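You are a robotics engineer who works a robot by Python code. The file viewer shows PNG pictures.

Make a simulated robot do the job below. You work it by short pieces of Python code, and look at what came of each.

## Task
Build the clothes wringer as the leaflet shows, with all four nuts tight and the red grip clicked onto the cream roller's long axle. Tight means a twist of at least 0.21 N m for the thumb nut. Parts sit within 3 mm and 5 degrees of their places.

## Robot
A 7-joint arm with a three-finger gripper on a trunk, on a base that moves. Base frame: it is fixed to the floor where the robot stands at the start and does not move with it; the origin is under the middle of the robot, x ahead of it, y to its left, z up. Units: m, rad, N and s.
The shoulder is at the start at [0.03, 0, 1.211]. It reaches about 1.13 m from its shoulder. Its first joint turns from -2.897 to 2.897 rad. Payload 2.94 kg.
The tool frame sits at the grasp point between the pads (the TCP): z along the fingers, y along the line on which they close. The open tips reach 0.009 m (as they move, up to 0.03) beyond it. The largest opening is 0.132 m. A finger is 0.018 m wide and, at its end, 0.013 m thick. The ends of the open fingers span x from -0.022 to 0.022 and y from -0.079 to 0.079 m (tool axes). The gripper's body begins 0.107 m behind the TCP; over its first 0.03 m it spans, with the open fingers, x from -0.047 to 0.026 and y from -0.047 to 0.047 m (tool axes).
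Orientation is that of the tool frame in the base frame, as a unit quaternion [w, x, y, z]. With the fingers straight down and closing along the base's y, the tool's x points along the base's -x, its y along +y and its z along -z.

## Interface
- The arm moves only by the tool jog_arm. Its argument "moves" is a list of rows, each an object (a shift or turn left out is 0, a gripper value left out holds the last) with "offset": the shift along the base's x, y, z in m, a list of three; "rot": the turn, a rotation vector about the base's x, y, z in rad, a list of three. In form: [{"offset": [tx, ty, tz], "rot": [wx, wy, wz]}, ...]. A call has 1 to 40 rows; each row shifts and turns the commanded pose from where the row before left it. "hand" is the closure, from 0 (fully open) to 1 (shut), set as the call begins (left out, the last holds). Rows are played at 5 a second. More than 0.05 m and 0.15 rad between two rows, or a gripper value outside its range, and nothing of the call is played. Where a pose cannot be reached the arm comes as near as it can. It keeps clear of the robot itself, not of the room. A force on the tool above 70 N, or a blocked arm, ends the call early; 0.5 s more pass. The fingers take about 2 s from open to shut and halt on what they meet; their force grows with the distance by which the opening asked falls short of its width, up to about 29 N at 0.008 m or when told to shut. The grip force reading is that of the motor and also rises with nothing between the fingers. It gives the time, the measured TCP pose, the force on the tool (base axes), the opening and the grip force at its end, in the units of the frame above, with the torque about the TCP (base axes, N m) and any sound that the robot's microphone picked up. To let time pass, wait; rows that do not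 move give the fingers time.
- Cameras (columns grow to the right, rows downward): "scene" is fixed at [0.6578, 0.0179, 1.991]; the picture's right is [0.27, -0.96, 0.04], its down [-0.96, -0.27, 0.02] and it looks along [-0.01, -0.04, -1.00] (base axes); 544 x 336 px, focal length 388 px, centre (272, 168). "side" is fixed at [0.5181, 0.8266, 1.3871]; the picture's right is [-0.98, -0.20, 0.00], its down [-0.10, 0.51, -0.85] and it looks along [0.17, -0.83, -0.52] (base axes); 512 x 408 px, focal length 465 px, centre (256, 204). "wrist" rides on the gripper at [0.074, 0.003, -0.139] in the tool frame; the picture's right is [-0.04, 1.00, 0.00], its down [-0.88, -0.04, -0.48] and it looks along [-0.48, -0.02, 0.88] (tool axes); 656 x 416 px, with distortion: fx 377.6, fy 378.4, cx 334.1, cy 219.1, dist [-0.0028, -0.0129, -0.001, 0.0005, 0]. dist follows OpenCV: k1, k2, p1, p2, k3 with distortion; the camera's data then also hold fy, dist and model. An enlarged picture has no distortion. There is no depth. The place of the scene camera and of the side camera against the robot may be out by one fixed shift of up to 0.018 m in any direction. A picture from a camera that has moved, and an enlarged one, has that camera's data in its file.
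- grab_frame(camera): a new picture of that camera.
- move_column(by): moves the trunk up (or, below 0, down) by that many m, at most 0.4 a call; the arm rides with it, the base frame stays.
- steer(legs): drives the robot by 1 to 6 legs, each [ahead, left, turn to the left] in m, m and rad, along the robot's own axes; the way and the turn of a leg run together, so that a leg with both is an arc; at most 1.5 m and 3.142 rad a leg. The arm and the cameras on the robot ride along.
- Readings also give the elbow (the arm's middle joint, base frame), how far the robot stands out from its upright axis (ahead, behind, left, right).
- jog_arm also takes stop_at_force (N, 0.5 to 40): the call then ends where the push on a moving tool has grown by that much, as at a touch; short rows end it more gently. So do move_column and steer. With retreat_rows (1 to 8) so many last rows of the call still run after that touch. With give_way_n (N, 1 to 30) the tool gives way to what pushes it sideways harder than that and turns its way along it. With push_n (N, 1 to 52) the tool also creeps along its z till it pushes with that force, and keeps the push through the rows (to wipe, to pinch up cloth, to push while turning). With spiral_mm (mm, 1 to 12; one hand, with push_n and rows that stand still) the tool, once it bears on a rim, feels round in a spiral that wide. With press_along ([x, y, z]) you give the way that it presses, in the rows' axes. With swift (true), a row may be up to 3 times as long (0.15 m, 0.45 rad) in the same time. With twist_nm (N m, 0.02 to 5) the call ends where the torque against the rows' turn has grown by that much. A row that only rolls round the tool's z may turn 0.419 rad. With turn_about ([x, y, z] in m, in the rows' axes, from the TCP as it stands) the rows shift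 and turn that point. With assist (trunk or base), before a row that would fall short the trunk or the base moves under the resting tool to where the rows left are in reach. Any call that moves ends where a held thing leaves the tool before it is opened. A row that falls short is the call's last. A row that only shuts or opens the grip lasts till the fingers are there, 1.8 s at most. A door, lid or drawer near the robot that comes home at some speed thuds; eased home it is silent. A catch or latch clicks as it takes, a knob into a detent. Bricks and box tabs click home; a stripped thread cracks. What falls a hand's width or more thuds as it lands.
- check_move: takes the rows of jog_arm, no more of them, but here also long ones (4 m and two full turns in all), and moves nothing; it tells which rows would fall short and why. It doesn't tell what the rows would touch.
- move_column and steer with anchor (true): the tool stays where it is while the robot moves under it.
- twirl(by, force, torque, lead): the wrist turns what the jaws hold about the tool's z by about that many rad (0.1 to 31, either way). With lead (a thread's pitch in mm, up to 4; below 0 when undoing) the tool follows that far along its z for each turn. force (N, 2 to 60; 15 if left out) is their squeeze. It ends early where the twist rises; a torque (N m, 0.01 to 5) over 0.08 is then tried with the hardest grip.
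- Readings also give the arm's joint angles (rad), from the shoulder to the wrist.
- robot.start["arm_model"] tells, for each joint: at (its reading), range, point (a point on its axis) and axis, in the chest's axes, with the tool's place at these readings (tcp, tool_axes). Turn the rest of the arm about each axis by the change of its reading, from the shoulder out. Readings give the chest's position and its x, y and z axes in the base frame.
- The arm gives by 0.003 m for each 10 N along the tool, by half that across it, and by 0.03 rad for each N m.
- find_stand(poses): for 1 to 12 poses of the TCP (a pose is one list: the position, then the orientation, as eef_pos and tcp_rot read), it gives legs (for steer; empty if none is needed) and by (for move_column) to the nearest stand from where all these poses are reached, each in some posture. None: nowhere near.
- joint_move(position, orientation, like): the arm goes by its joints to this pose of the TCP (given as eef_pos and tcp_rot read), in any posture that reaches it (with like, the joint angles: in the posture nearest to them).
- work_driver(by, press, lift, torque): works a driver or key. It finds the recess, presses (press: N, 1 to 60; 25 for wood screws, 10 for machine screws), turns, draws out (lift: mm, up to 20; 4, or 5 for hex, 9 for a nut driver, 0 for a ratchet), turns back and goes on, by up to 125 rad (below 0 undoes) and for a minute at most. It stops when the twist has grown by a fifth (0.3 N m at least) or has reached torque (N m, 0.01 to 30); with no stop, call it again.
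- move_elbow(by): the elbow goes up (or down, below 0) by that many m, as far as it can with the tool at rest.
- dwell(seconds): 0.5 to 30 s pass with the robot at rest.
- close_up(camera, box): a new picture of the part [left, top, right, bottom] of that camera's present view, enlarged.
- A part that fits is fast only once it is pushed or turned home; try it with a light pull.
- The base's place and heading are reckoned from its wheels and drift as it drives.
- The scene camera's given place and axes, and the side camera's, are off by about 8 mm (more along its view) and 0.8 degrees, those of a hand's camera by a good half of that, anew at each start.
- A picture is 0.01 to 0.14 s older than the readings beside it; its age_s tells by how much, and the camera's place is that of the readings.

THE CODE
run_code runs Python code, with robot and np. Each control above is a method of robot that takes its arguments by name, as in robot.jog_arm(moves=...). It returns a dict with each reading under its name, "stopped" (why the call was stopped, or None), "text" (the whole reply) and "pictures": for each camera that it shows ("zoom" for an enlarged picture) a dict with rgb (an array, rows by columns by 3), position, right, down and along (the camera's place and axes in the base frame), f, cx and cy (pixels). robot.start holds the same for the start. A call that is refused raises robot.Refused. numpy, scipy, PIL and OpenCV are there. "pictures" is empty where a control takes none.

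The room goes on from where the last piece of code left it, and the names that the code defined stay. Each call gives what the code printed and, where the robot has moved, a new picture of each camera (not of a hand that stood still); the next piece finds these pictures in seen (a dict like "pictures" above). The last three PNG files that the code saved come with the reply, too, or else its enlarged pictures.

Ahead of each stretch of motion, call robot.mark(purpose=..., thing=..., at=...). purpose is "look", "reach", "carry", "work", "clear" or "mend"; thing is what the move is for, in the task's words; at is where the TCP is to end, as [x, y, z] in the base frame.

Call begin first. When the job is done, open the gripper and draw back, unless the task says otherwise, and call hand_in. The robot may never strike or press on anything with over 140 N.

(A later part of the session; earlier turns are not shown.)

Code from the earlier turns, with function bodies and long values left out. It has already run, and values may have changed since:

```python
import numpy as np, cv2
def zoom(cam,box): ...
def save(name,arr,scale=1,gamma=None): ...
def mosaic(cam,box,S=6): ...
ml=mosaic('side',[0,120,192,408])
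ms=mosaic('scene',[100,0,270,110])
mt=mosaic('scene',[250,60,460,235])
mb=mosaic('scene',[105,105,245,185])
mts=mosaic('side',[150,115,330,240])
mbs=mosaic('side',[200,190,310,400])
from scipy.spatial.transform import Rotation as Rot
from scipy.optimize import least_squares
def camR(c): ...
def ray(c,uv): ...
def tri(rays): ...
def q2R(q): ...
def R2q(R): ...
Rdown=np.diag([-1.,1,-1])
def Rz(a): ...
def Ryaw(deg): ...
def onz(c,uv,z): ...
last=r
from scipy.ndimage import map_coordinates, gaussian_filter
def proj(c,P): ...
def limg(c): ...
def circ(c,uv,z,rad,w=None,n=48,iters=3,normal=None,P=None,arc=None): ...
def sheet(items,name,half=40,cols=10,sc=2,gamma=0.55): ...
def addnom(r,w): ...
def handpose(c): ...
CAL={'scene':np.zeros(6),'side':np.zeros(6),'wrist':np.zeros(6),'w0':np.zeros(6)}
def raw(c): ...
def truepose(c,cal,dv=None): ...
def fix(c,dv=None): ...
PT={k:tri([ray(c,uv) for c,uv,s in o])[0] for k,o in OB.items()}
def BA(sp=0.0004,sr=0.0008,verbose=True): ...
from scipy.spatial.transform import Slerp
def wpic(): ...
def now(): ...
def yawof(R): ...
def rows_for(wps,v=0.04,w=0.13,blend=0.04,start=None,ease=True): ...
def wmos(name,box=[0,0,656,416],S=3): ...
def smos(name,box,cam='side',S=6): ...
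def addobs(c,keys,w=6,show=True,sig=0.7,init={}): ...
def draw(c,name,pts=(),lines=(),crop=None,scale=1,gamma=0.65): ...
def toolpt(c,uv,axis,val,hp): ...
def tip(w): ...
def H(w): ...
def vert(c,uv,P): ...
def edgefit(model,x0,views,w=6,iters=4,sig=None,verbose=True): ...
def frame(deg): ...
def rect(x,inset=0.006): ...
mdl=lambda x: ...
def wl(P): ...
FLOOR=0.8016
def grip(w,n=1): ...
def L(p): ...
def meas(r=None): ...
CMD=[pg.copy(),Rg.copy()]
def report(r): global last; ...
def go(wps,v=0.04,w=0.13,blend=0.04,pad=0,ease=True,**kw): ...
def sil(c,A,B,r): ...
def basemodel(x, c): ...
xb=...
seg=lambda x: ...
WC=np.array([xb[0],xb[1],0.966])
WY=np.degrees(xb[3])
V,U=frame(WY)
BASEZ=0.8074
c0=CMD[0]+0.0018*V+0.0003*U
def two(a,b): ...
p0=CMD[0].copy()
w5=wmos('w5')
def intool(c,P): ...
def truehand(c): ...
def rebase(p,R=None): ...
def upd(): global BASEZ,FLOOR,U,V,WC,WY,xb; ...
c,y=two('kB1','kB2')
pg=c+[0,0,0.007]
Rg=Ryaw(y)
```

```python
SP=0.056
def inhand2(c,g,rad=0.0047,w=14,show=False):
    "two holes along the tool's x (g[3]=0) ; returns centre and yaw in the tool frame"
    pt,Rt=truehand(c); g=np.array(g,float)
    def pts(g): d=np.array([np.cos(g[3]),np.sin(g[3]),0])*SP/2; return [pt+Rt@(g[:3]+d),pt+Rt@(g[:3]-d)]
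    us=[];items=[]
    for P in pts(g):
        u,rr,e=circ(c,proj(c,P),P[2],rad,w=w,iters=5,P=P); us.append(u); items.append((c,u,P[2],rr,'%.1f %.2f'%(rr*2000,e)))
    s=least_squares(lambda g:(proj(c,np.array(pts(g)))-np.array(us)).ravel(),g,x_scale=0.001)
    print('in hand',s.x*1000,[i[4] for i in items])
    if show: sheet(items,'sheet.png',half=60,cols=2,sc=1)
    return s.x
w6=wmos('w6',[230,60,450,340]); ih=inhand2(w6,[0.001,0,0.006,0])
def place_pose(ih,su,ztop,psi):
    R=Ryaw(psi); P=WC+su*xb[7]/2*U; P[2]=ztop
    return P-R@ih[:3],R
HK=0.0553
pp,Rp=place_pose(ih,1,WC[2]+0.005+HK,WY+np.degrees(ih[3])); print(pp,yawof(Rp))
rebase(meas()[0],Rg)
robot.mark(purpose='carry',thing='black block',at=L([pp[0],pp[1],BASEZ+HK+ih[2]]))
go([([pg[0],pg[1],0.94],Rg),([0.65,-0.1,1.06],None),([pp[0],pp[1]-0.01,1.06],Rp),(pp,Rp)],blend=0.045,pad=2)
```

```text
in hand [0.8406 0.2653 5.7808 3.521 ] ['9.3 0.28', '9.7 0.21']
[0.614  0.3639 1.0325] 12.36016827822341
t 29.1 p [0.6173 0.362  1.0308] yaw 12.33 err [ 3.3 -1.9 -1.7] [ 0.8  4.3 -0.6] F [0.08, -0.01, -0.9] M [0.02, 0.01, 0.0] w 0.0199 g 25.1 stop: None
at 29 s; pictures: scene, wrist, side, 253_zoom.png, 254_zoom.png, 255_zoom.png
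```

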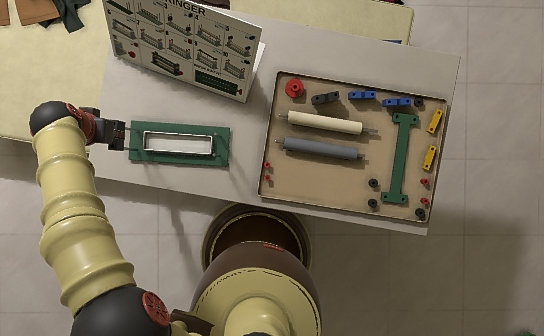

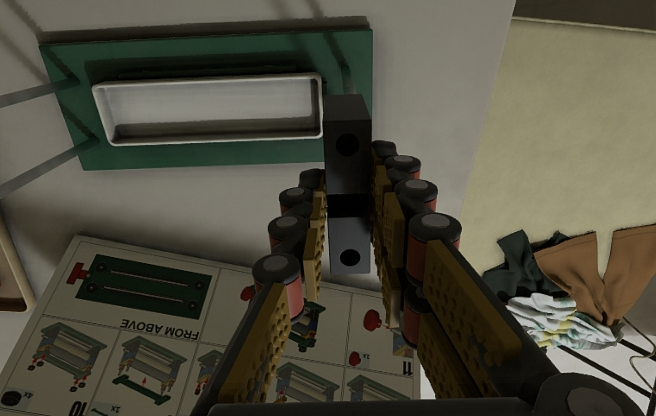

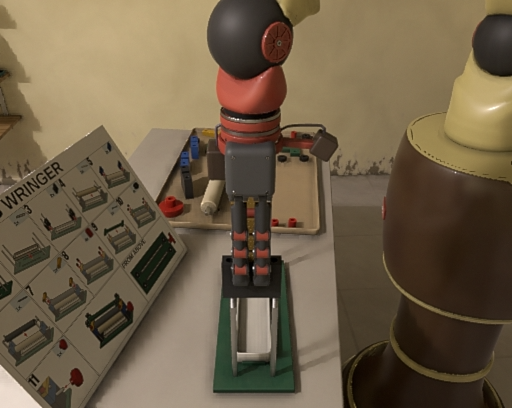

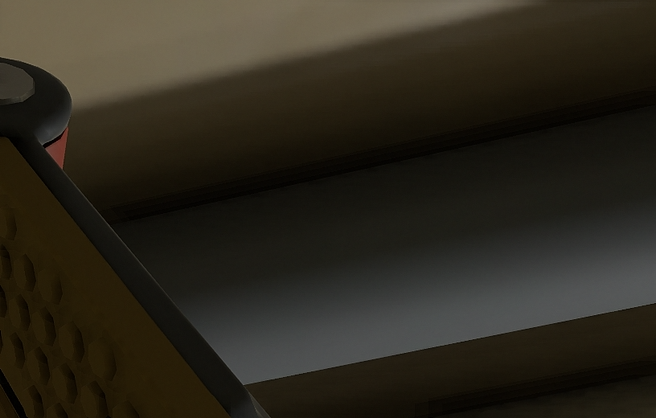

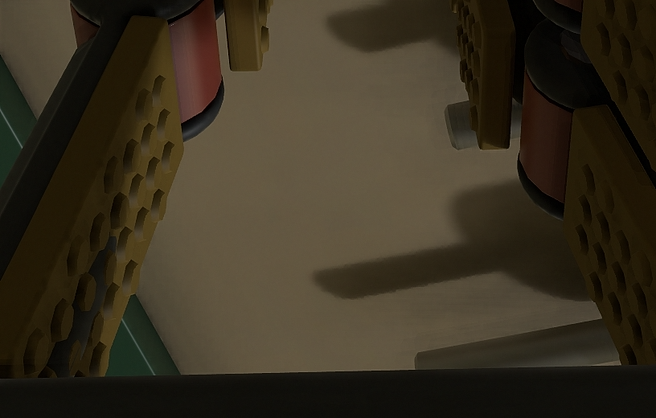

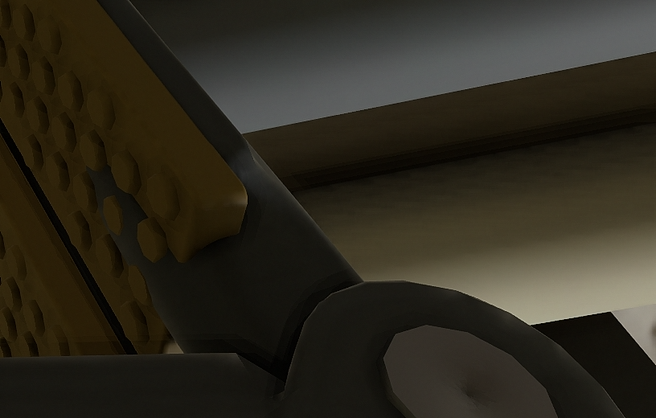

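```python
def line(A,B,step=0.003,inset=0.002):
    A=np.array(A,float);B=np.array(B,float); l=np.linalg.norm(B-A); n=max(3,int((l-2*inset)/step)); s=np.linspace(inset/l,1-inset/l,n)
    return A+np.outer(s,B-A),np.tile((B-A)/l,(n,1))
def ring(C,r,n=24,ax=2):
    th=np.linspace(0,2*np.pi,n,endpoint=False); P=np.c_[np.cos(th),np.sin(th),0*th]; T=np.c_[-np.sin(th),np.cos(th),0*th]
    if ax==1: P=P[:,[0,2,1]];T=T[:,[0,2,1]]
    return np.array(C)+r*P,T
def boxedges(lo,hi,eye,step=0.003,bottom=True):
    out=[]; lo=np.array(lo,float);hi=np.array(hi,float)
    for a in range(3):
        b,c=[k for k in range(3) if k!=a]
        for sb in(0,1):
            for sc in(0,1):
                A=lo.copy(); A[b]=(lo,hi)[sb][b]; A[c]=(lo,hi)[sc][c]; B=A.copy(); B[a]=hi[a]
                d=eye-(A+B)/2; d/=np.linalg.norm(d); fb=d[b]*(2*sb-1); fc=d[c]*(2*sc-1)
                if max(fb,fc)<0.0: continue
                if not bottom and a!=2 and A[2]==lo[2]: continue
                if min(fb,fc)>0 and min(fb*(hi[c]-lo[c]),fc*(hi[b]-lo[b]))<0.003: continue
                out.append(line(A,B,step))
    return out
def cylsil(A,B,r,eye,step=0.003):
    A=np.array(A,float);B=np.array(B,float); d=(B-A)/np.linalg.norm(B-A); n=np.cross(d,(A+B)/2-eye); n/=np.linalg.norm(n)
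    return [line(A+s*r*n,B+s*r*n,step) for s in(1,-1)]
def cat(l): return np.vstack([a for a,b in l]),np.vstack([b for a,b in l])
def hidden(P,eye,boxes):
    h=np.zeros(len(P),bool)
    for p,R,lo,hi in boxes:
        o=R.T@(eye-p); Q=(P-p)@R; d=Q-o; d[np.abs(d)<1e-9]=1e-9
        t1=(np.array(lo)-o)/d; t2=(np.array(hi)-o)/d
        tn=np.minimum(t1,t2).max(1); tf=np.maximum(t1,t2).min(1)
        h|=(tn<tf)&(tf>0)&(tn<1)
    return h
def handboxes(p,R,w,wrist):
    t=tip(w)+0.002; a=w/2-0.001; m=min(a,0.019); M=max(a+0.024,0.046)
    b=[([-.0255,a,t-0.093],[.0255,a+.025,t]),([-.0125,-a-.025,t-0.093],[.0125,-a,t]),([-.024,m,-.108],[.024,M,t-0.085]),([-.011,-M,-.108],[.011,-m,t-0.085]),([-.05,-.05,-.19],[.028,.05,-.105])]
    if not wrist: b+=[([-.06,-.06,-.34],[.06,.06,-.15]),([.03,-.022,-.19],[.105,.022,-.122])]
    return [(p,R,lo,hi) for lo,hi in b]
def Wf(): return np.array([WC[0],WC[1],BASEZ]),Rz(np.radians(WY))   # x=v, y=u
PLACED=[([-.029,-.103,0],[.029,.103,.021])]
def posts(): return [np.array([sv*SP/2,su*xb[7]/2,0]) for su in(1,-1) for sv in(1,-1)]
STACK={1:0.0,-1:0.0}
def basefeat(eye):
    p,R=Wf(); e=R.T@(eye-p); a,b=xb[4]/2,xb[5]/2
    l=[line([a,-b,0],[a,b,0],.005,.004),line([-a,-b,0],[-a,b,0],.005,.004),line([-a,b,0],[a,b,0],.004,.004),line([-a,-b,0],[a,-b,0],.004,.004)]
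    for q in posts():
        z0=STACK[int(np.sign(q[1]))]+0.006
        if z0<0.15: l+=cylsil(q+[0,0,z0],q+[0,0,0.156],0.004,e)
    P,T=cat(l); return p+P@R.T,T@R.T
def postboxes():
    p,R=Wf(); return [(p,R,q+[-.0045,-.0045,0],q+[.0045,.0045,.160]) for q in posts()]
def search(c,P,T,w,cam=None):
    cam=cam or c; Lm=limg(c); uv=proj(cam,P); t_=proj(cam,P+1e-4*T)-uv; ln=np.linalg.norm(t_,axis=1); n=np.c_[t_[:,1],-t_[:,0]]/ln[:,None]
    ok=((P-cam['position'])@camR(cam)[2]>0.02)&(uv[:,0]>w+2)&(uv[:,1]>w+2)&(uv[:,0]<Lm.shape[1]-w-2)&(uv[:,1]<Lm.shape[0]-w-2)
    t=np.arange(-w,w+.01,0.25); tt=t_/ln[:,None]; prof=0
    for k in(-1.5,0,1.5):
        pts=(uv+k*tt)[:,None,:]+t[None,:,None]*n[:,None,:]
        prof=prof+np.stack([map_coordinates(Lm[...,j],[pts[...,1],pts[...,0]],order=1,mode='nearest') for j in range(3)],-1)/3
    g0=np.linalg.norm(np.gradient(prof,axis=1),axis=2)*4; g=g0*np.exp(-0.5*(t/w)**2); i=g.argmax(1)
    st=g0[np.arange(len(i)),i]; ok&=(st>0.09)&(i>0)&(i<len(t)-1)
    return ok,n,(uv*n).sum(1)+t[i],np.clip(st/0.4,0.3,1)
class Block:
    def __init__(s,h,l=0.080,t=0.020,rad=0.0047,notch=True): s.h=h;s.l=l;s.t=t;s.rad=rad;s.notch=notch; s.boxes=[([-l/2-.001,-t/2-.001,-h-.001],[l/2+.001,t/2+.001,.001])]
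    def feat(s,eye):
        P,T=cat(boxedges([-s.l/2,-s.t/2,-s.h],[s.l/2,s.t/2,0],eye,0.002)+[ring([k*SP/2,0,0],s.rad) for k in(1,-1)])
        k=~((np.abs(P[:,0])<0.008)&(P[:,2]>-1e-6)&s.notch); return P[k],T[k]
    def holes(s): return np.array([[k*SP/2,0,-s.h] for k in(1,-1)])
def camfor(wv,p,R):
    "wrist camera for a true hand pose"
    p0,R0=truepose(wv,CAL); pt,Rt=handpose(wv); D=R@Rt.T; Rc=R0@D.T
    return dict(position=p+D@(p0-pt),right=Rc[0],down=Rc[1],along=Rc[2],f=wv['f'],cx=wv['cx'],cy=wv['cy'])
def fitall(part,ip,iR,wv,fixed,ws=(10,7,5,3,2.5),sig=(.003,.002,.002,.008,.02,.01),name='fit.png',crops=None,usebase=True,extra=None):
    "part pose in the tool (ip,iR) and true hand pose, from the wrist view and the fixed views"
    hp,hR=meas(); x=np.zeros(12); wd=last['grip_width']; rv=lambda v:Rot.from_rotvec(v).as_matrix()
    def un(x):
        p=hp+x[:3];R=rv(x[3:6])@hR; a=ip+x[6:9];A=rv(x[9:12])@iR
        return p,R,p+R@a,R@A,a,A
    for w in ws:
        p,R,q,Q,_,_=un(x); data=[]
        for c in [wv]+fixed:
            iw=c is wv; cam=camfor(wv,p,R) if iw else c; eye=cam['position']; hb=handboxes(p,R,wd,iw); pl=[(*Wf(),lo,hi) for lo,hi in PLACED]
            ww=w if iw else max(2,w*0.6)
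            if part is not None:
                Pl,Tl=part.feat(Q.T@(eye-q)); P=q+Pl@Q.T; k=~hidden(P,eye,hb+postboxes()+pl)
                if k.any():
                    ok,n,d,wt=search(c,P[k],Tl[k]@Q.T,ww,cam); data.append((c,1,Pl[k][ok],n[ok],d[ok],wt[ok]))
            if iw and usebase:
                P,T=basefeat(eye)
                if extra is not None: P,T=cat([(P,T)]+extra(eye))
                k=~hidden(P,eye,hb+pl+([(q,Q,lo,hi) for lo,hi in part.boxes] if part is not None else []))
                ok,n,d,wt=search(c,P[k],T[k],ww,cam); data.append((c,0,P[k][ok],n[ok],d[ok],wt[ok]))
        data=[d for d in data if len(d[2])]
        def res(x,parts=False):
            p,R,q,Q,_,_=un(x); cw=camfor(wv,p,R); out=[]
            for c,ispart,P,n,d,wt in data:
                e=(proj(cw if c is wv else c,q+P@Q.T if ispart else P)*n).sum(1)-d
                out.append(e if parts else 0.5*wt*np.sign(e)*np.sqrt(np.log1p((e/0.8)**2)))
            if parts: return out
            return np.concatenate(out+[x/np.array([.0012]*3+[.002]*3+list(sig))])
        s=least_squares(res,x,x_scale=0.001); x=s.x
    p,R,q,Q,a,A=un(x)
    print('fit',[(d[0]['cam'],'part' if d[1] else 'base',len(e),round(float(np.median(np.abs(e))),2)) for d,e in zip(data,res(x,True))],'hand dev',(x[:6]*1000).round(1),'part dev',(x[6:]*1000).round(1))
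    tiles=[]; cw=camfor(wv,p,R)
    for c in [wv]+fixed:
        cam=cw if c is wv else c; t=(255*(c['rgb']/255.)**0.55).astype(np.uint8).copy()
        for cc,ispart,P,n,d,wt in data:
            if cc is c:
                for uv in proj(cam,q+P@Q.T if ispart else P): cv2.circle(t,(int(uv[0]*16),int(uv[1]*16)),20 if c is wv else 12,(0,255,0) if ispart else (255,0,255),-1,cv2.LINE_AA,4)
        if c is wv:
            b=crops or [700,0,1350,900]; t=t[b[1]:b[3],b[0]:b[2]]
        tiles.append(cv2.resize(t,(int(t.shape[1]*480/t.shape[0]),480),interpolation=cv2.INTER_AREA))
    save(name,np.hstack(tiles))
    return dict(p=p,R=R,q=q,Q=Q,ip=a,iR=A)
def around(cam,P,half,name):
    ref=mt if cam=='scene' else mts; uv=proj(ref,np.array(P))/6+([250,60] if cam=='scene' else [150,115])
    x0=int(max(0,uv[0]-half[0]));y0=int(max(0,uv[1]-half[1]))
    return smos(name,[x0,y0,x0+2*half[0],min(y0+2*half[1],336 if cam=='scene' else 408)],cam)
def offsets(f,part,which):
    p,R=Wf(); Hh=(f['q']+part.holes()@f['Q'].T-p)@R; out=[]
    for h in Hh:
        q=min(posts(),key=lambda q:np.linalg.norm(q[:2]-h[:2])); out.append(h-q-[0,0,WC[2]-BASEZ])
    out=np.array(out); tl=R.T@f['Q'][:,2]; dy=(np.degrees(np.arctan2(f['Q'][1,0],f['Q'][0,0]))-WY+90)%180-90
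    print('holes off (v,u,z) mm',(out*1000).round(1).tolist(),'lean(v,u) mrad',(tl[:2]*1000).round(1),'yaw off %.2f'%dy)
    return out,dy
black=Block(HK)
def views(P,scene=True):
    w=wmos('wt'); fx=[around('side',P,(40,32),'sd')]
    if scene: fx.append(around('scene',P,(26,26),'sc'))
    return w,fx
wv,fx=views(CMD[0]-[0,0,0.04])
f=fitall(black,ih[:3],Rz(ih[3])@Rdown,wv,fx); o,dy=offsets(f,black,1)
```

```text
fit [('wrist', 'part', 113, 0.99), ('wrist', 'base', 331, 0.26), ('side', 'part', 106, 0.27), ('scene', 'part', 36, 0.24)] hand dev [ 0.8 -1.3 -2.   0.1 -1.  -0.6] part dev [ 0.2  0.  -0.5  3.  -0.1  2.1]
holes off (v,u,z) mm [[3.0, -4.1, 1.8], [3.0, -3.9, 1.9]] lean(v,u) mrad [2.9 1.4] yaw off -0.18
at 29 s; pictures: fit.png
```

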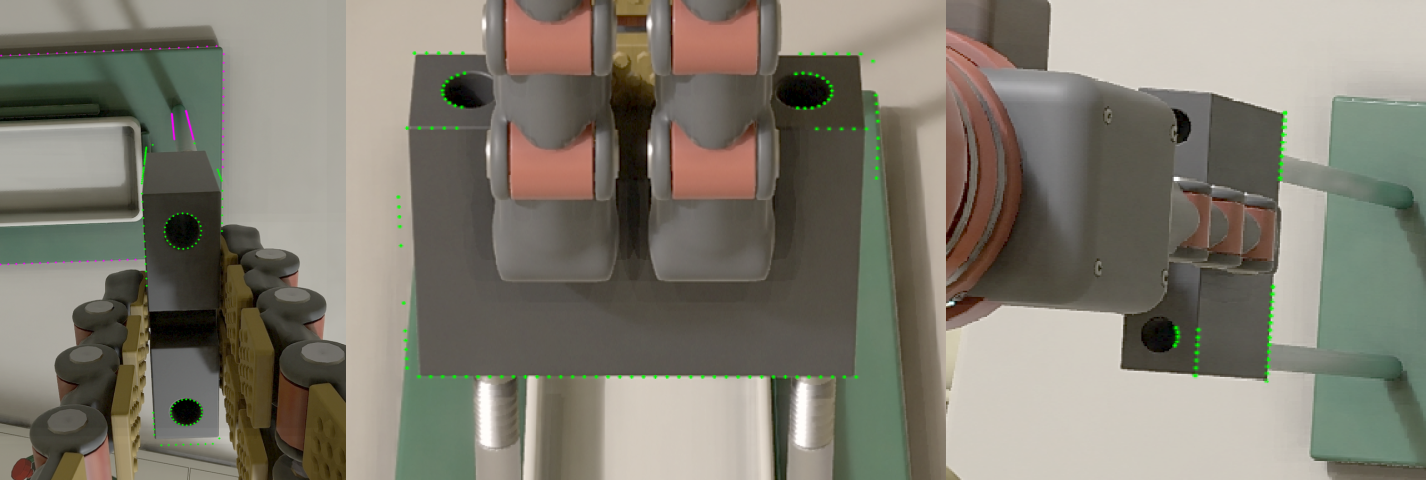

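```python
black=Block(HK,l=0.076)
f=fitall(black,ih[:3],Rz(ih[3])@Rdown,wv,fx); o,dy=offsets(f,black,1)
def nudge(o,dy,dz=0.0,pad=2,**kw):
    m=o.mean(0); return go([(CMD[0]-m[0]*V-m[1]*U+[0,0,dz],Rz(np.radians(-dy))@CMD[1])],ease=False,pad=pad,**kw)
nudge(o,dy,0.0005)
wv,fx=views(CMD[0]-[0,0,0.04])
f=fitall(black,f['ip'],f['iR'],wv,fx); o,dy=offsets(f,black,1)
```

```text
fit [('wrist', 'part', 143, 0.64), ('wrist', 'base', 342, 0.29), ('side', 'part', 144, 0.28), ('scene', 'part', 85, 0.78)] hand dev [ 0.7 -1.3 -1.9  0.4 -1.5 -0.3] part dev [-0.  -0.  -0.2  7.3 -4.3 -1.9]
holes off (v,u,z) mm [[3.3, -4.2, 1.8], [3.3, -4.3, 1.7]] lean(v,u) mrad [-1.9  5.5] yaw off 0.06
t 29.9 p [0.6114 0.3663 1.0318] yaw 12.32 err [ 1.6 -1.  -1.2] [0.6 4.4 0.3] F [-0.62, 0.05, -0.78] M [-0.01, 0.03, 0.01] w 0.0199 g 24.9 stop: None
fit [('wrist', 'part', 142, 0.68), ('wrist', 'base', 300, 0.49), ('side', 'part', 145, 0.5), ('scene', 'part', 104, 0.34)] hand dev [ 0.5 -1.7 -1.4  0.  -2.  -0.5] part dev [-0.1 -0.1  0.4  4.8  0.1 -0.7]
holes off (v,u,z) mm [[-1.6, 0.5, 2.8], [-1.6, 0.5, 2.7]] lean(v,u) mrad [-2. 11.] yaw off 0.07
at 30 s; pictures: scene, wrist, side, fit.png
```

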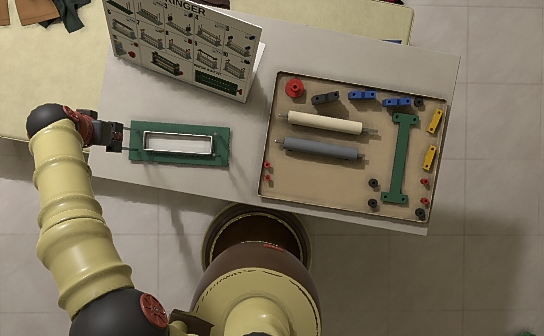

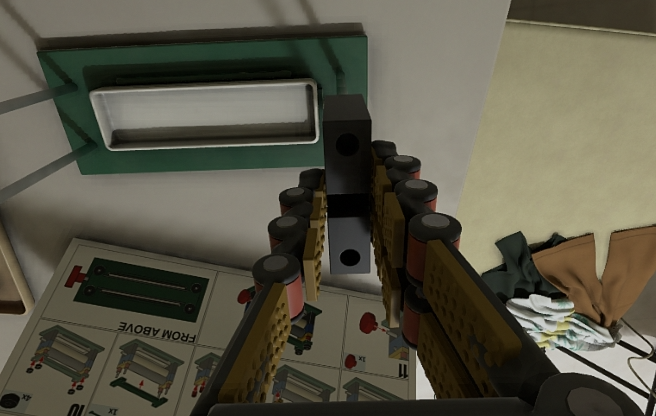

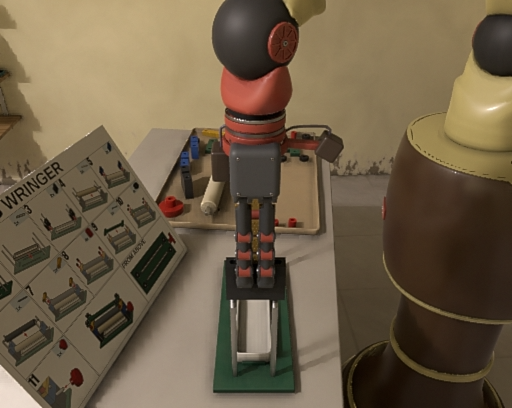

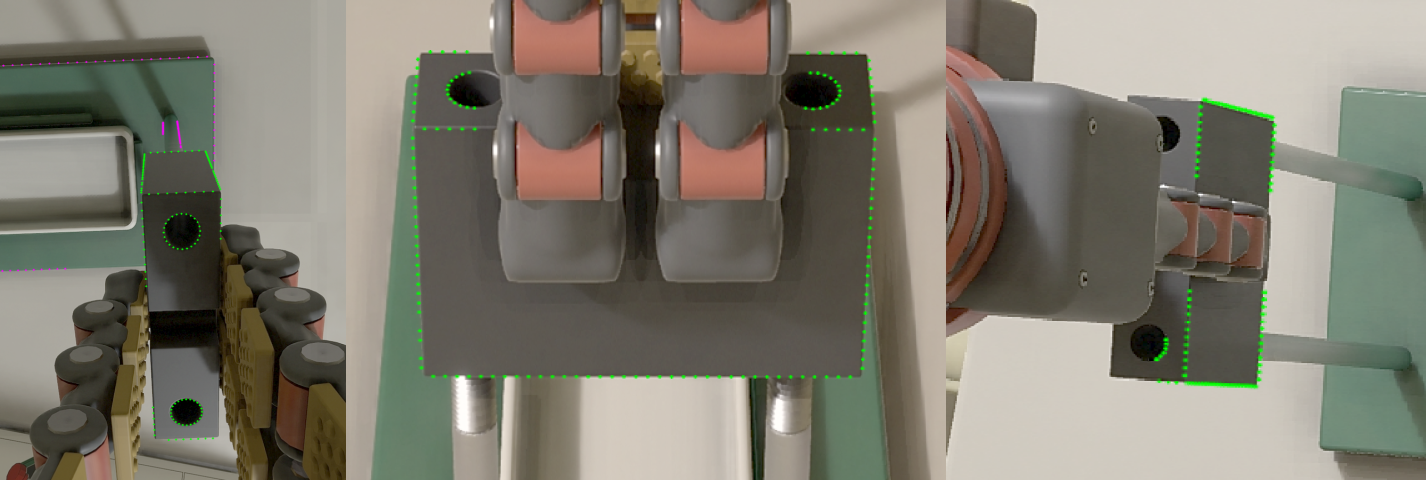

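```python
go([(CMD[0]+0.0008*V-0.0004*U+[0,0,-0.002],CMD[1]),(CMD[0]+0.0008*V-0.0004*U+[0,0,-0.016],CMD[1])],v=0.004,blend=0.001,stop_at_force=7,pad=1)
wv,fx=views(CMD[0]-[0,0,0.04])
f=fitall(black,f['ip'],f['iR'],wv,fx); o,dy=offsets(f,black,1)
```

```text
t 31.3 p [0.6104 0.365  1.0292] yaw 12.31 err [-0.3 -2.1 12.2] [1.1 4.1 0.1] F [1.1, 0.3, 0.1] M [0.02, 0.0, 0.01] w 0.0199 g 24.9 stop: stopped in row 4: the force on the tool changed by as much as was asked; the commanded pose now lies on the row's line, as far along as the tool got
    ["stopped in row 4: the force on the tool changed by as much as was asked; the commanded pose now lies on the row's line, as far along as the tool got"]
fit [('wrist', 'part', 144, 0.77), ('wrist', 'base', 309, 0.5), ('side', 'part', 139, 0.47), ('scene', 'part', 85, 0.32)] hand dev [ 0.7 -2.3 -0.9  0.3 -2.1 -0.2] part dev [-0.1  0.   0.3 -2.1  1.5  2.4]
holes off (v,u,z) mm [[-2.8, -1.0, 0.5], [-2.8, -0.9, 0.4]] lean(v,u) mrad [-1.1  8.1] yaw off -0.05
at 31 s; pictures: scene, wrist, side, fit.png
```

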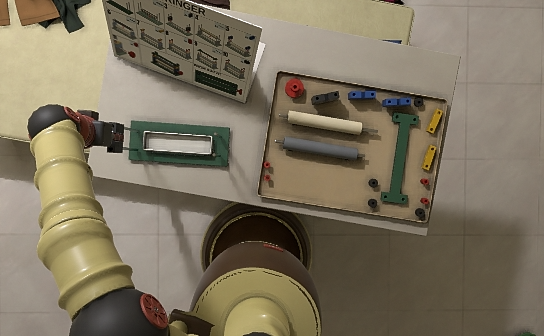

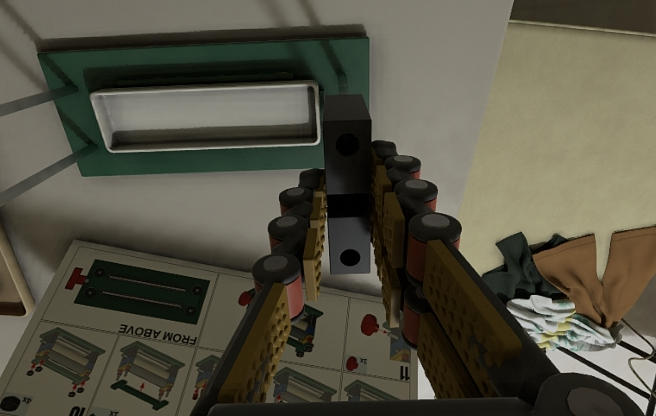

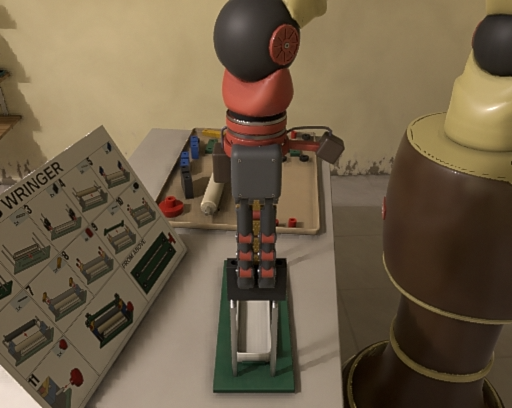

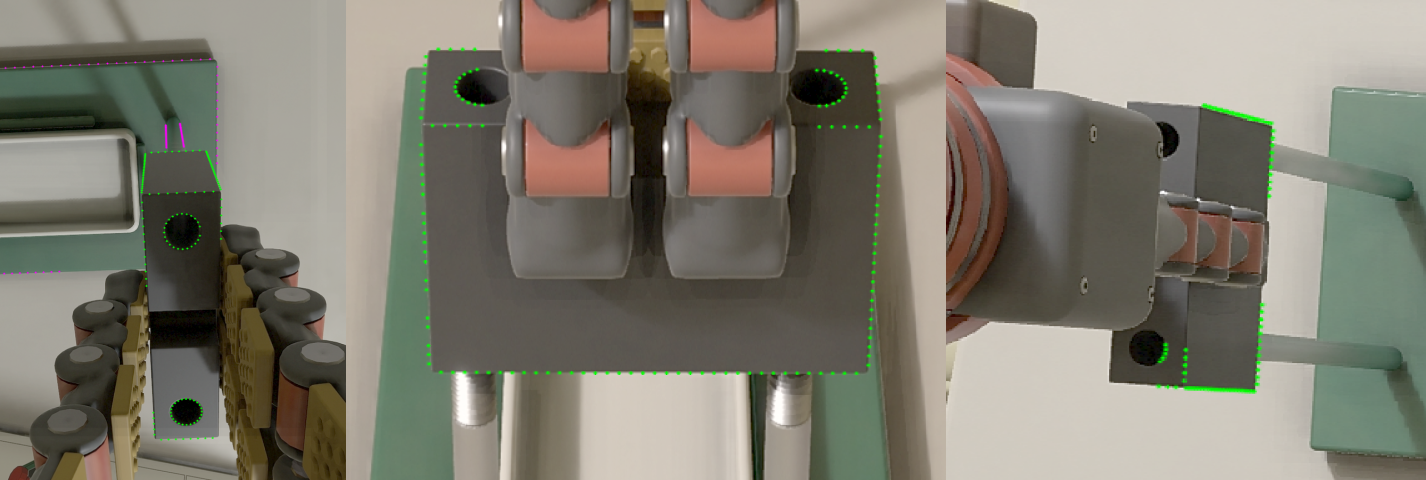

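```python
print(last['joint angles'],last['chest axes'],last['chest position'])
def check(part,dz=0.04,scene=True,**k):
    global f,o,dy,wv,fx
    wv,fx=views(CMD[0]-[0,0,dz],scene); f=fitall(part,f['ip'],f['iR'],wv,fx,**k); o,dy=offsets(f,part,1)
robot.mark(purpose='carry',thing='black block',at=L([pp[0],pp[1],BASEZ+HK+ih[2]]))
nudge(o,0,0.0008,pad=1); check(black); print(last['joint angles'],last['chest axes'],last['chest position'])
report(robot.dwell(seconds=0.8)); check(black); print(last['joint angles'],last['chest axes'],last['chest position'])
```

```text
[-0.93, 0.347, 0.456, 1.499, 0.007, 0.834, 0.705] [[1.0, -0.0063, -0.0034], [0.0063, 1.0, -0.0047], [0.0034, 0.0047, 1.0]] [0.2181, -0.1143, 1.2104]
t 32.1 p [0.6127 0.3673 1.0298] yaw 12.30 err [-0.3  0.8 -0.2] [ 0.3  4.2 -0. ] F [-0.4, 0.1, -0.6] M [0.0, 0.04, 0.0] w 0.0199 g 25.4 stop: None
fit [('wrist', 'part', 145, 0.76), ('wrist', 'base', 315, 0.5), ('side', 'part', 142, 0.28), ('scene', 'part', 86, 0.3)] hand dev [ 0.6 -2.4 -1.   0.8 -1.7  0.1] part dev [ 0.   0.  -0.2 -2.3 -0.1 -0.2]
holes off (v,u,z) mm [[-0.3, 0.8, 1.2], [-0.3, 0.8, 1.2]] lean(v,u) mrad [-0.7  6.1] yaw off -0.03
[-0.929, 0.354, 0.452, 1.491, 0.007, 0.84, 0.703] [[1.0, -0.0063, -0.0033], [0.0063, 1.0, -0.0046], [0.0033, 0.0046, 1.0]] [0.218, -0.1144, 1.2104]
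t 32.9 p [0.6128 0.3674 1.0296] yaw 12.30 err [-0.2  0.8 -0.4] [ 0.1  4.2 -0. ] F [0.11, -0.05, -0.91] M [-0.01, 0.0, -0.01] w 0.0199 g 24.9 stop: None
fit [('wrist', 'part', 145, 0.75), ('wrist', 'base', 314, 0.48), ('side', 'part', 139, 0.26), ('scene', 'part', 86, 0.28)] hand dev [ 0.7 -2.5 -1.   0.7 -1.5 -0. ] part dev [ 0.   0.  -0.2 -0.2 -0.2 -0.4]
holes off (v,u,z) mm [[-0.2, 0.8, 1.2], [-0.2, 0.8, 1.2]] lean(v,u) mrad [-0.6  6.1] yaw off -0.01
[-0.929, 0.354, 0.452, 1.491, 0.005, 0.84, 0.705] [[1.0, -0.0063, -0.0034], [0.0063, 1.0, -0.0047], [0.0034, 0.0047, 1.0]] [0.2181, -0.1143, 1.2104]
at 33 s; pictures: scene, wrist, side, fit.png
```

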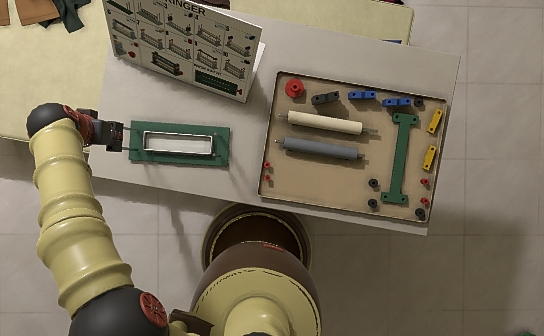

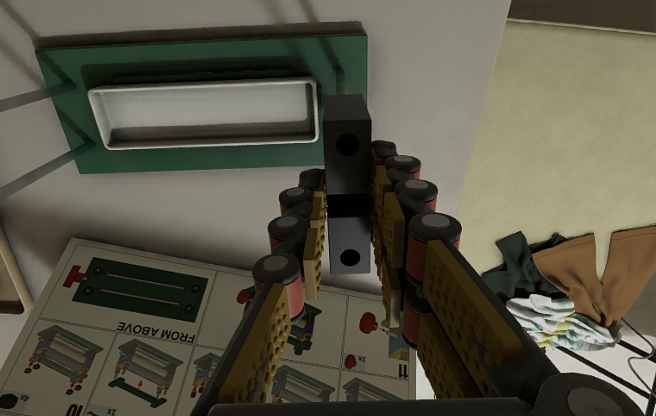

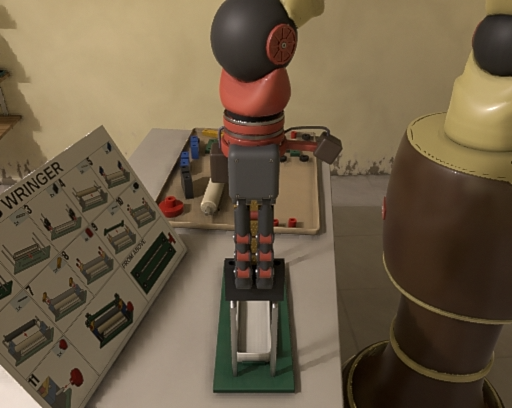

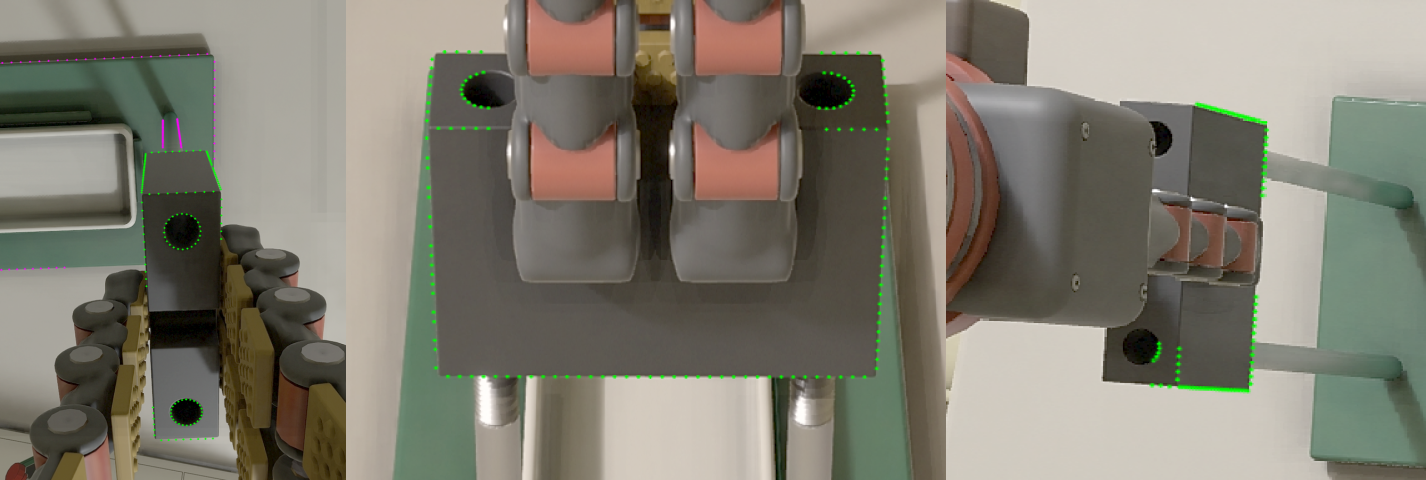

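```python
go([(CMD[0]-0.0003*U+[0,0,-0.02],CMD[1])],v=0.004,stop_at_force=8,pad=1)
check(black)
```

```text
t 34.7 p [0.6121 0.366  1.0097] yaw 12.28 err [-0.9 -0.3 -0.3] [ 1.1  3.  -0.3] F [1.6, 0.5, -1.9] M [0.02, -0.12, 0.04] w 0.0199 g 25.5 stop: None
fit [('wrist', 'part', 142, 0.64), ('wrist', 'base', 275, 0.48), ('side', 'part', 146, 0.51), ('scene', 'part', 83, 0.47)] hand dev [ 1.1 -1.7 -1.   0.3 -1.6  0. ] part dev [ 0.  -0.1  0.   3.2 -0.6 -3.6]
holes off (v,u,z) mm [[-0.5, 0.0, -18.7], [-0.5, -0.2, -18.8]] lean(v,u) mrad [-2.8  8.9] yaw off 0.18
at 35 s; pictures: scene, wrist, side, fit.png
```

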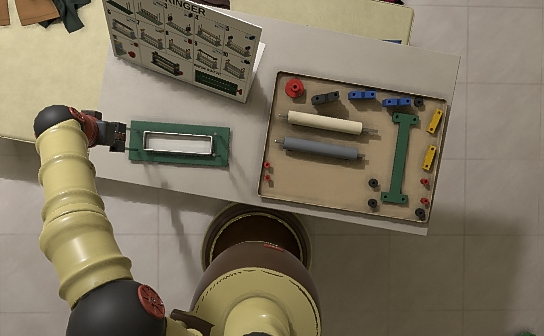

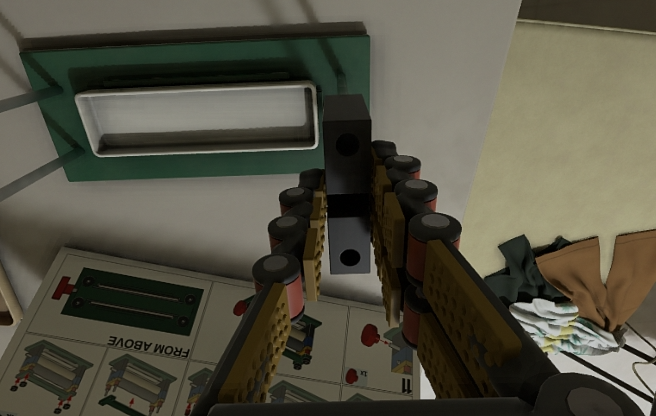

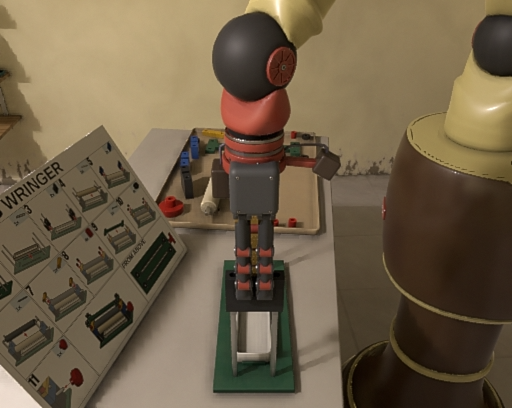

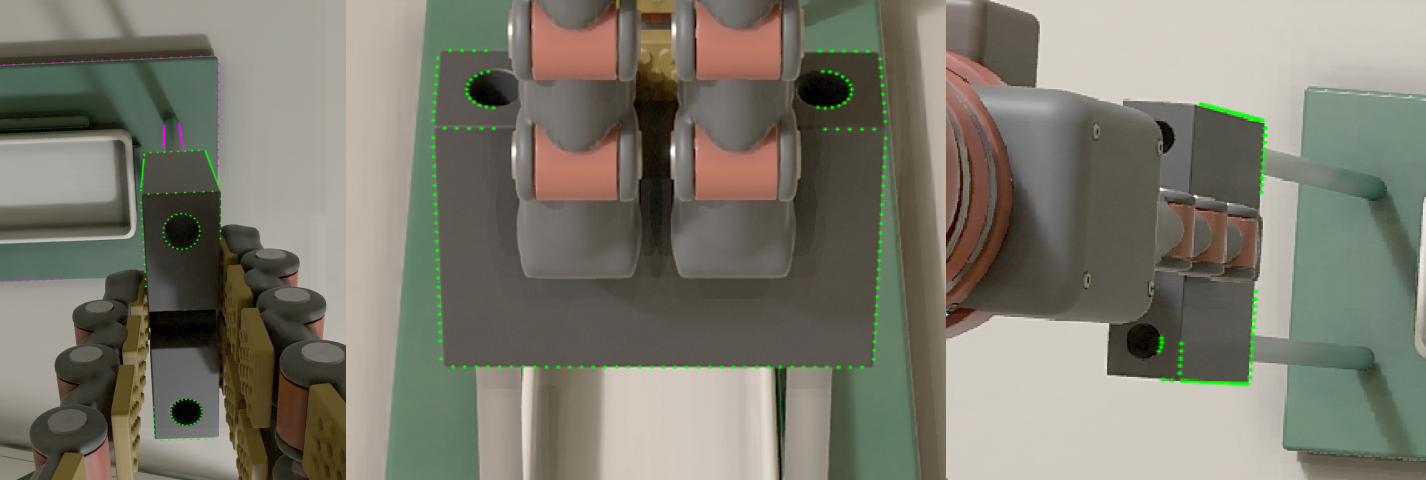

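```python
dz=WC[2]+o[:,2].mean()-BASEZ
go([(CMD[0]+0.0004*V+[0,0,-dz+0.006],CMD[1]),(CMD[0]+0.0004*V+[0,0,-dz-0.0012],CMD[1])],v=0.01,stop_at_force=10,pad=1)
check(black)
print('bottom over plate',(WC[2]+o[:,2].mean()-BASEZ)*1000)
```

```text
t 40.8 p [0.6132 0.366  0.8718] yaw 12.29 err [-0.2 -0.3  2.6] [ 2.8  3.  -0.2] F [2.2, 1.6, 3.0] M [0.1, -0.02, 0.02] w 0.0199 g 24.6 stop: None
fit [('wrist', 'part', 86, 0.93), ('wrist', 'base', 127, 0.36), ('side', 'part', 95, 0.53), ('scene', 'part', 58, 0.38)] hand dev [ 0.4 -1.7 -2.  -0.9 -1.7  0.6] part dev [ 0.4  0.  -1.2 -2.   6.8  4.7]
holes off (v,u,z) mm [[-0.8, 0.1, -156.5], [-0.8, 0.1, -156.3]] lean(v,u) mrad [3.8 6.5] yaw off -0.05
bottom over plate 1.8808969902456285
at 41 s; pictures: scene, wrist, side, fit.png
```

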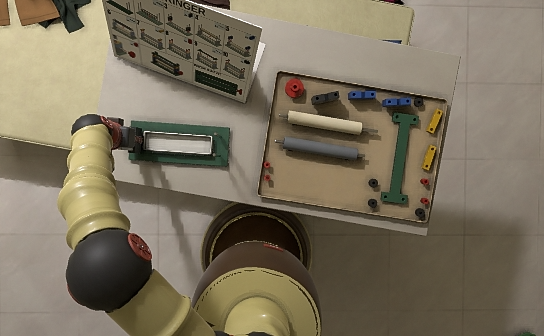

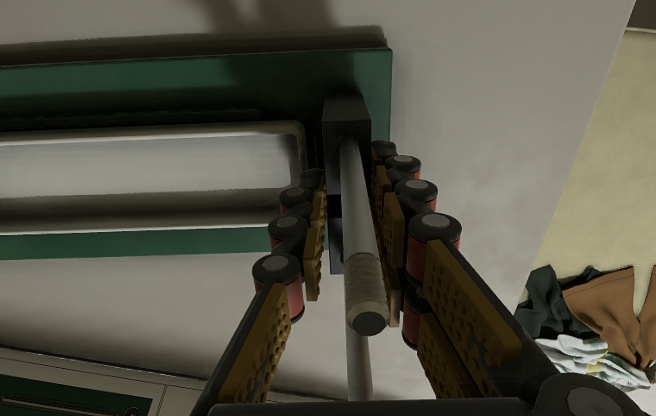

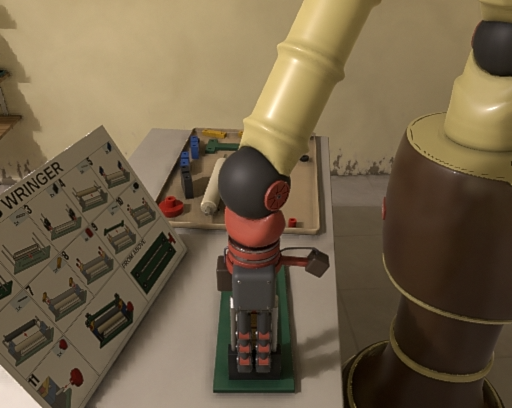

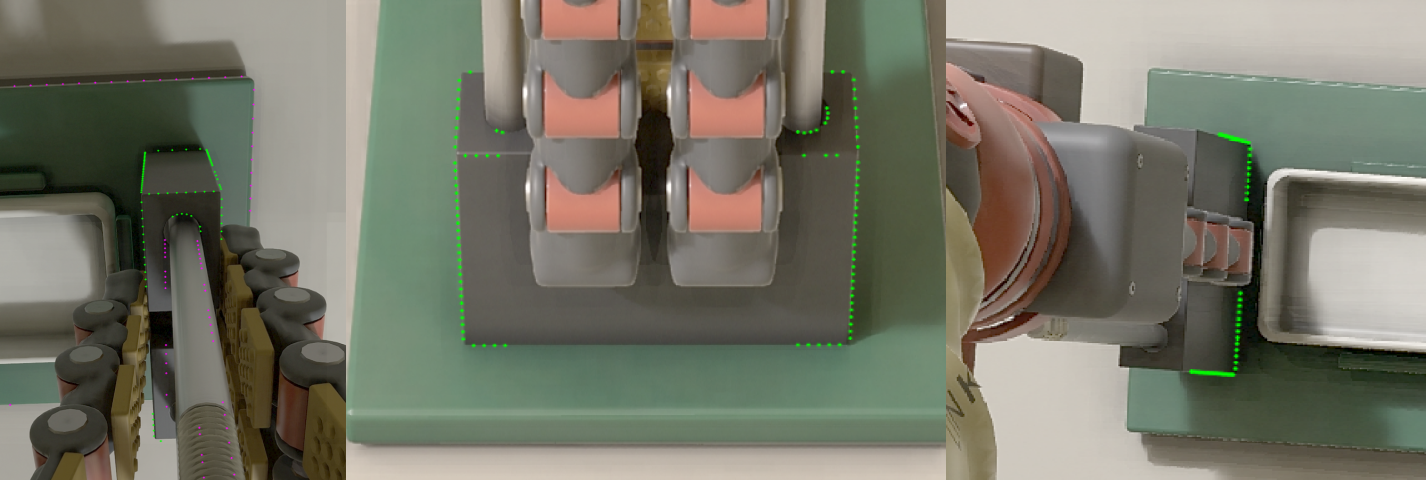

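```python
wK=wv; fK=dict(f)
cw=camfor(wv,f['p'],f['R']); cw['rgb']=wv['rgb']
p,R=Wf(); ls=[]
for q in posts()[:2]:
    ls+=sil(cw,p+R@(q+[0,0,0.057]),p+R@(q+[0,0,0.157]),0.004); ls.append(list(p+ring(q+[0,0,WC[2]-BASEZ],0.0028)[0]@R.T))
ls+=rect(xb[:6])
draw(cw,'a.png',lines=ls,crop=[700,50,1400,1248],scale=0.8)
print(f['p'],Rot.from_matrix(f['R']@Ryaw(yawof(f['R'])).T).as_rotvec()*1000)
```

```text
[0.6136 0.3643 0.8699] [1.9323 1.2377 0.0009]
at 41 s; pictures: a.png
```

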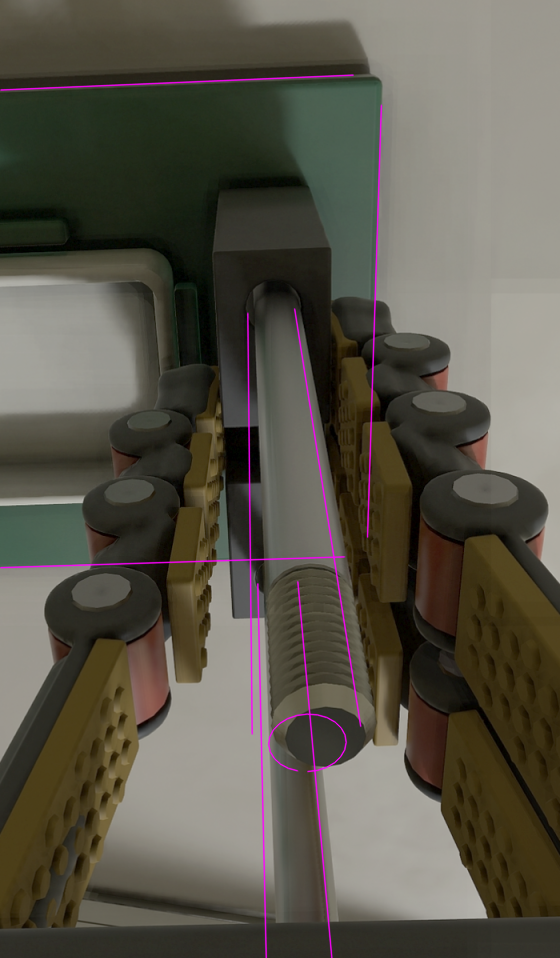

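```python
for c_,nm,cam in[(ml,'ml','side'),(ms,'ms','scene')]: c_['name']=nm;c_['cam']=cam;fix(c_)
print('leaflet corners',tri([ray(ml,(613,29)),ray(ms,(973,166))])[0],tri([ray(ml,(1124,776)),ray(ms,(872,619))])[0], onz(ms,(85,338),0.80))
xb[7]=0.2496
BIAS={1:np.array([-0.7,1.7,1.2])/1000,-1:np.array([-0.3,0.8,1.0])/1000}
def addplaced(su,h):
    PLACED.append(([-.039,su*.125-.011,STACK[su]],[.039,su*.125+.011,STACK[su]+h+0.001])); STACK[su]+=h
addplaced(1,HK)
def slow(p,R,h=0.012,n=4):
    return [dict(offset=[0,0,-h/n])]*n
def go2(wps,h=0.012,n=4,v=0.04,blend=0.045,pad=0,**kw):
    "path that ends with a slow straight descent of h"
    pe,Re=wps[-1]; wp=wps[:-1]+[(np.array(pe)+[0,0,h],Re)]
    rows=rows_for(wp,v,0.13,blend,start=tuple(CMD)); s=np.linspace(1.7,0.3,n); s=s/s.sum()*h
    rows+=[dict(offset=[0,0,-float(a)]) for a in s]+[dict(offset=[0,0,0])]*pad
    assert len(rows)<=40,len(rows)
    r=robot.jog_arm(moves=rows,**kw); CMD[0]=np.array(pe,float)
    for p,R in wps:
        if R is not None: CMD[1]=R
    report(r)
    if r['stopped']: CMD[0]=meas(r)[0]
    return r
robot.mark(purpose='clear',thing='black block',at=L(CMD[0]+[0,0,0.16]))
grip(0.036)
c,y=two('kA1','kA2'); pg=c+[0,0,0.007]; Rg=Ryaw(y); p0=CMD[0].copy()
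robot.mark(purpose='reach',thing='black block',at=L(pg))
go2([([p0[0],p0[1],1.045],CMD[1]),([0.69,0.04,1.045],Ryaw(-25)),([pg[0],pg[1],0.96],Rg),(pg,Rg)],h=0.02,blend=0.035)
w7=wmos('w7',[230,60,450,340]); ih=inhand2(w7,[0.0,0,0.007,0],show=True)
```

```text
leaflet corners [0.9638 0.0775 1.0618] [0.8143 0.0847 0.8026] [0.8377 0.5038 0.8   ]
t 42.2 p [0.6135 0.3659 0.8716] yaw 12.28 err [ 0.1 -0.5  2.4] [ 1.   4.4 -0.3] F [0.05, 0.92, 0.33] M [0.01, 0.02, 0.02] w 0.0356 g 0.0 stop: None
t 48.3 p [ 0.8933 -0.1429  0.864 ] yaw -61.81 err [-0.3 -0.3 -0.7] [ 5.  -0.1  8.2] F [-0.2, -0.5, 0.4] M [-0.01, 0.02, 0.01] w 0.0356 g 0.1 stop: None
in hand [0.2774 1.8016 7.029  7.2386] ['9.6 0.28', '9.4 0.38']
at 48 s; pictures: scene, wrist, side, sheet.png
```

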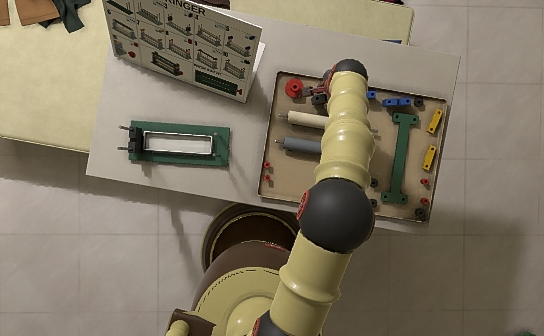

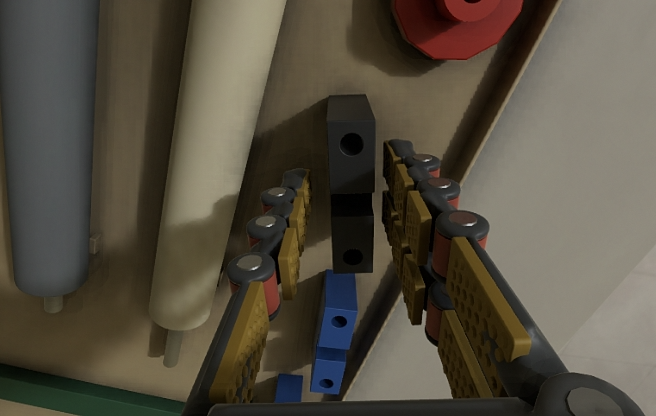

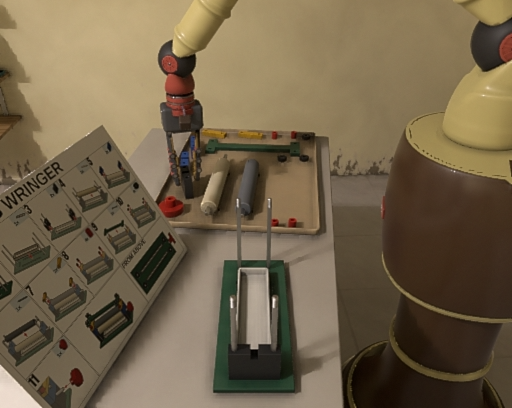

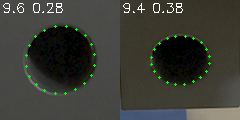

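```python
w7=wmos('w7'); addobs(w7,['kA1','kA2','bA1','bA2'],w=14,show=False)
LOG=[]
def check(part,dz=0.04,scene=True,**k):
    global f,o,dy,wv,fx
    wv,fx=views(CMD[0]-[0,0,dz],scene); f=fitall(part,f['ip'],f['iR'],wv,fx,**k); o,dy=offsets(f,part,1)
    LOG.append((dict(f),o.copy(),CMD[0].copy(),meas()[0]))
def closeon(ih,wd,gain=0.8):
    d=CMD[1]@np.array([0,ih[1],0])*gain
    if abs(ih[1])<0.0008: return grip(wd-0.009)
    return go([(CMD[0]+d,CMD[1])],hand=H(wd-0.009),ease=False,pad=4)
def carry2(part,ih,su,hover=0.010,psi0=0,via=None):
    global f,pp,Rp
    pp,Rp=place_pose(ih,su,WC[2]+hover+part.h,WY+psi0+np.degrees(ih[3])); pp=pp+BIAS[su]
    p0=CMD[0].copy(); zt=pp[2]+0.022
    wp=[([p0[0],p0[1],p0[2]+0.07],CMD[1])]
    via=via or [0.70,0.02]
    wp+=[([via[0],via[1],zt],Slerp([0,1],Rot.from_matrix([CMD[1],Rp]))(0.85).as_matrix()),([pp[0],pp[1],zt],Rp),(pp,Rp)]
    go2(wp,h=0.012,n=5,blend=0.04)
    f=dict(ip=ih[:3].copy(),iR=Rz(ih[3])@Rdown)
closeon(ih,0.020)
w8=wmos('w8',[230,60,450,340]); ih=inhand2(w8,[0.0,0,0.007,0])
robot.mark(purpose='carry',thing='black block',at=L(WC-0.125*U+[0,0,BASEZ+HK+0.007-WC[2]]))
carry2(black,ih,-1,via=[0.73,0.0]); check(black)
```

```text
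kA1 pred [1039.8  438.9] shift [14.7 -4.6] d 9.6 e 0.37
kA2 pred [1045.7  774.2] shift [12.9 -3.7] d 9.4 e 0.27
bA1 pred [1005.8  968.2] shift [10.6 -3.7] d 9.5 e 0.22
bA2 pred [ 968.6 1154. ] shift [ 9.6 -3.6] d 9.4 e 0.19
t 49.4 p [ 0.8935 -0.1417  0.8638] yaw -61.85 err [-1.3  0.2 -0.9] [3.3 2.3 7.5] F [-0.07, 0.23, 0.42] M [0.01, 0.01, 0.0] w 0.0199 g 25.9 stop: None
in hand [-0.5577  0.0112  6.4226  1.4598] ['9.6 0.17', '9.4 0.14']
t 53.6 p [0.6648 0.1207 1.0386] yaw 12.51 err [ 0.1 -0.4 -0.6] [3.8 0.3 4.6] F [0.3, -0.3, -1.4] M [-0.03, 0.02, 0.02] w 0.0199 g 26.0 stop: None
fit [('wrist', 'part', 145, 0.52), ('wrist', 'base', 200, 0.25), ('side', 'part', 150, 0.24)] hand dev [-0.4 -1.6 -1.   0.7 -1.7  0.6] part dev [ 0.  -0.   0.1  1.2 -2.2  0.7]
holes off (v,u,z) mm [[-0.6, -0.8, 9.4], [-0.6, -1.0, 9.2]] lean(v,u) mrad [-4.6 -3. ] yaw off 0.26
at 54 s; pictures: scene, wrist, side, fit.png
```

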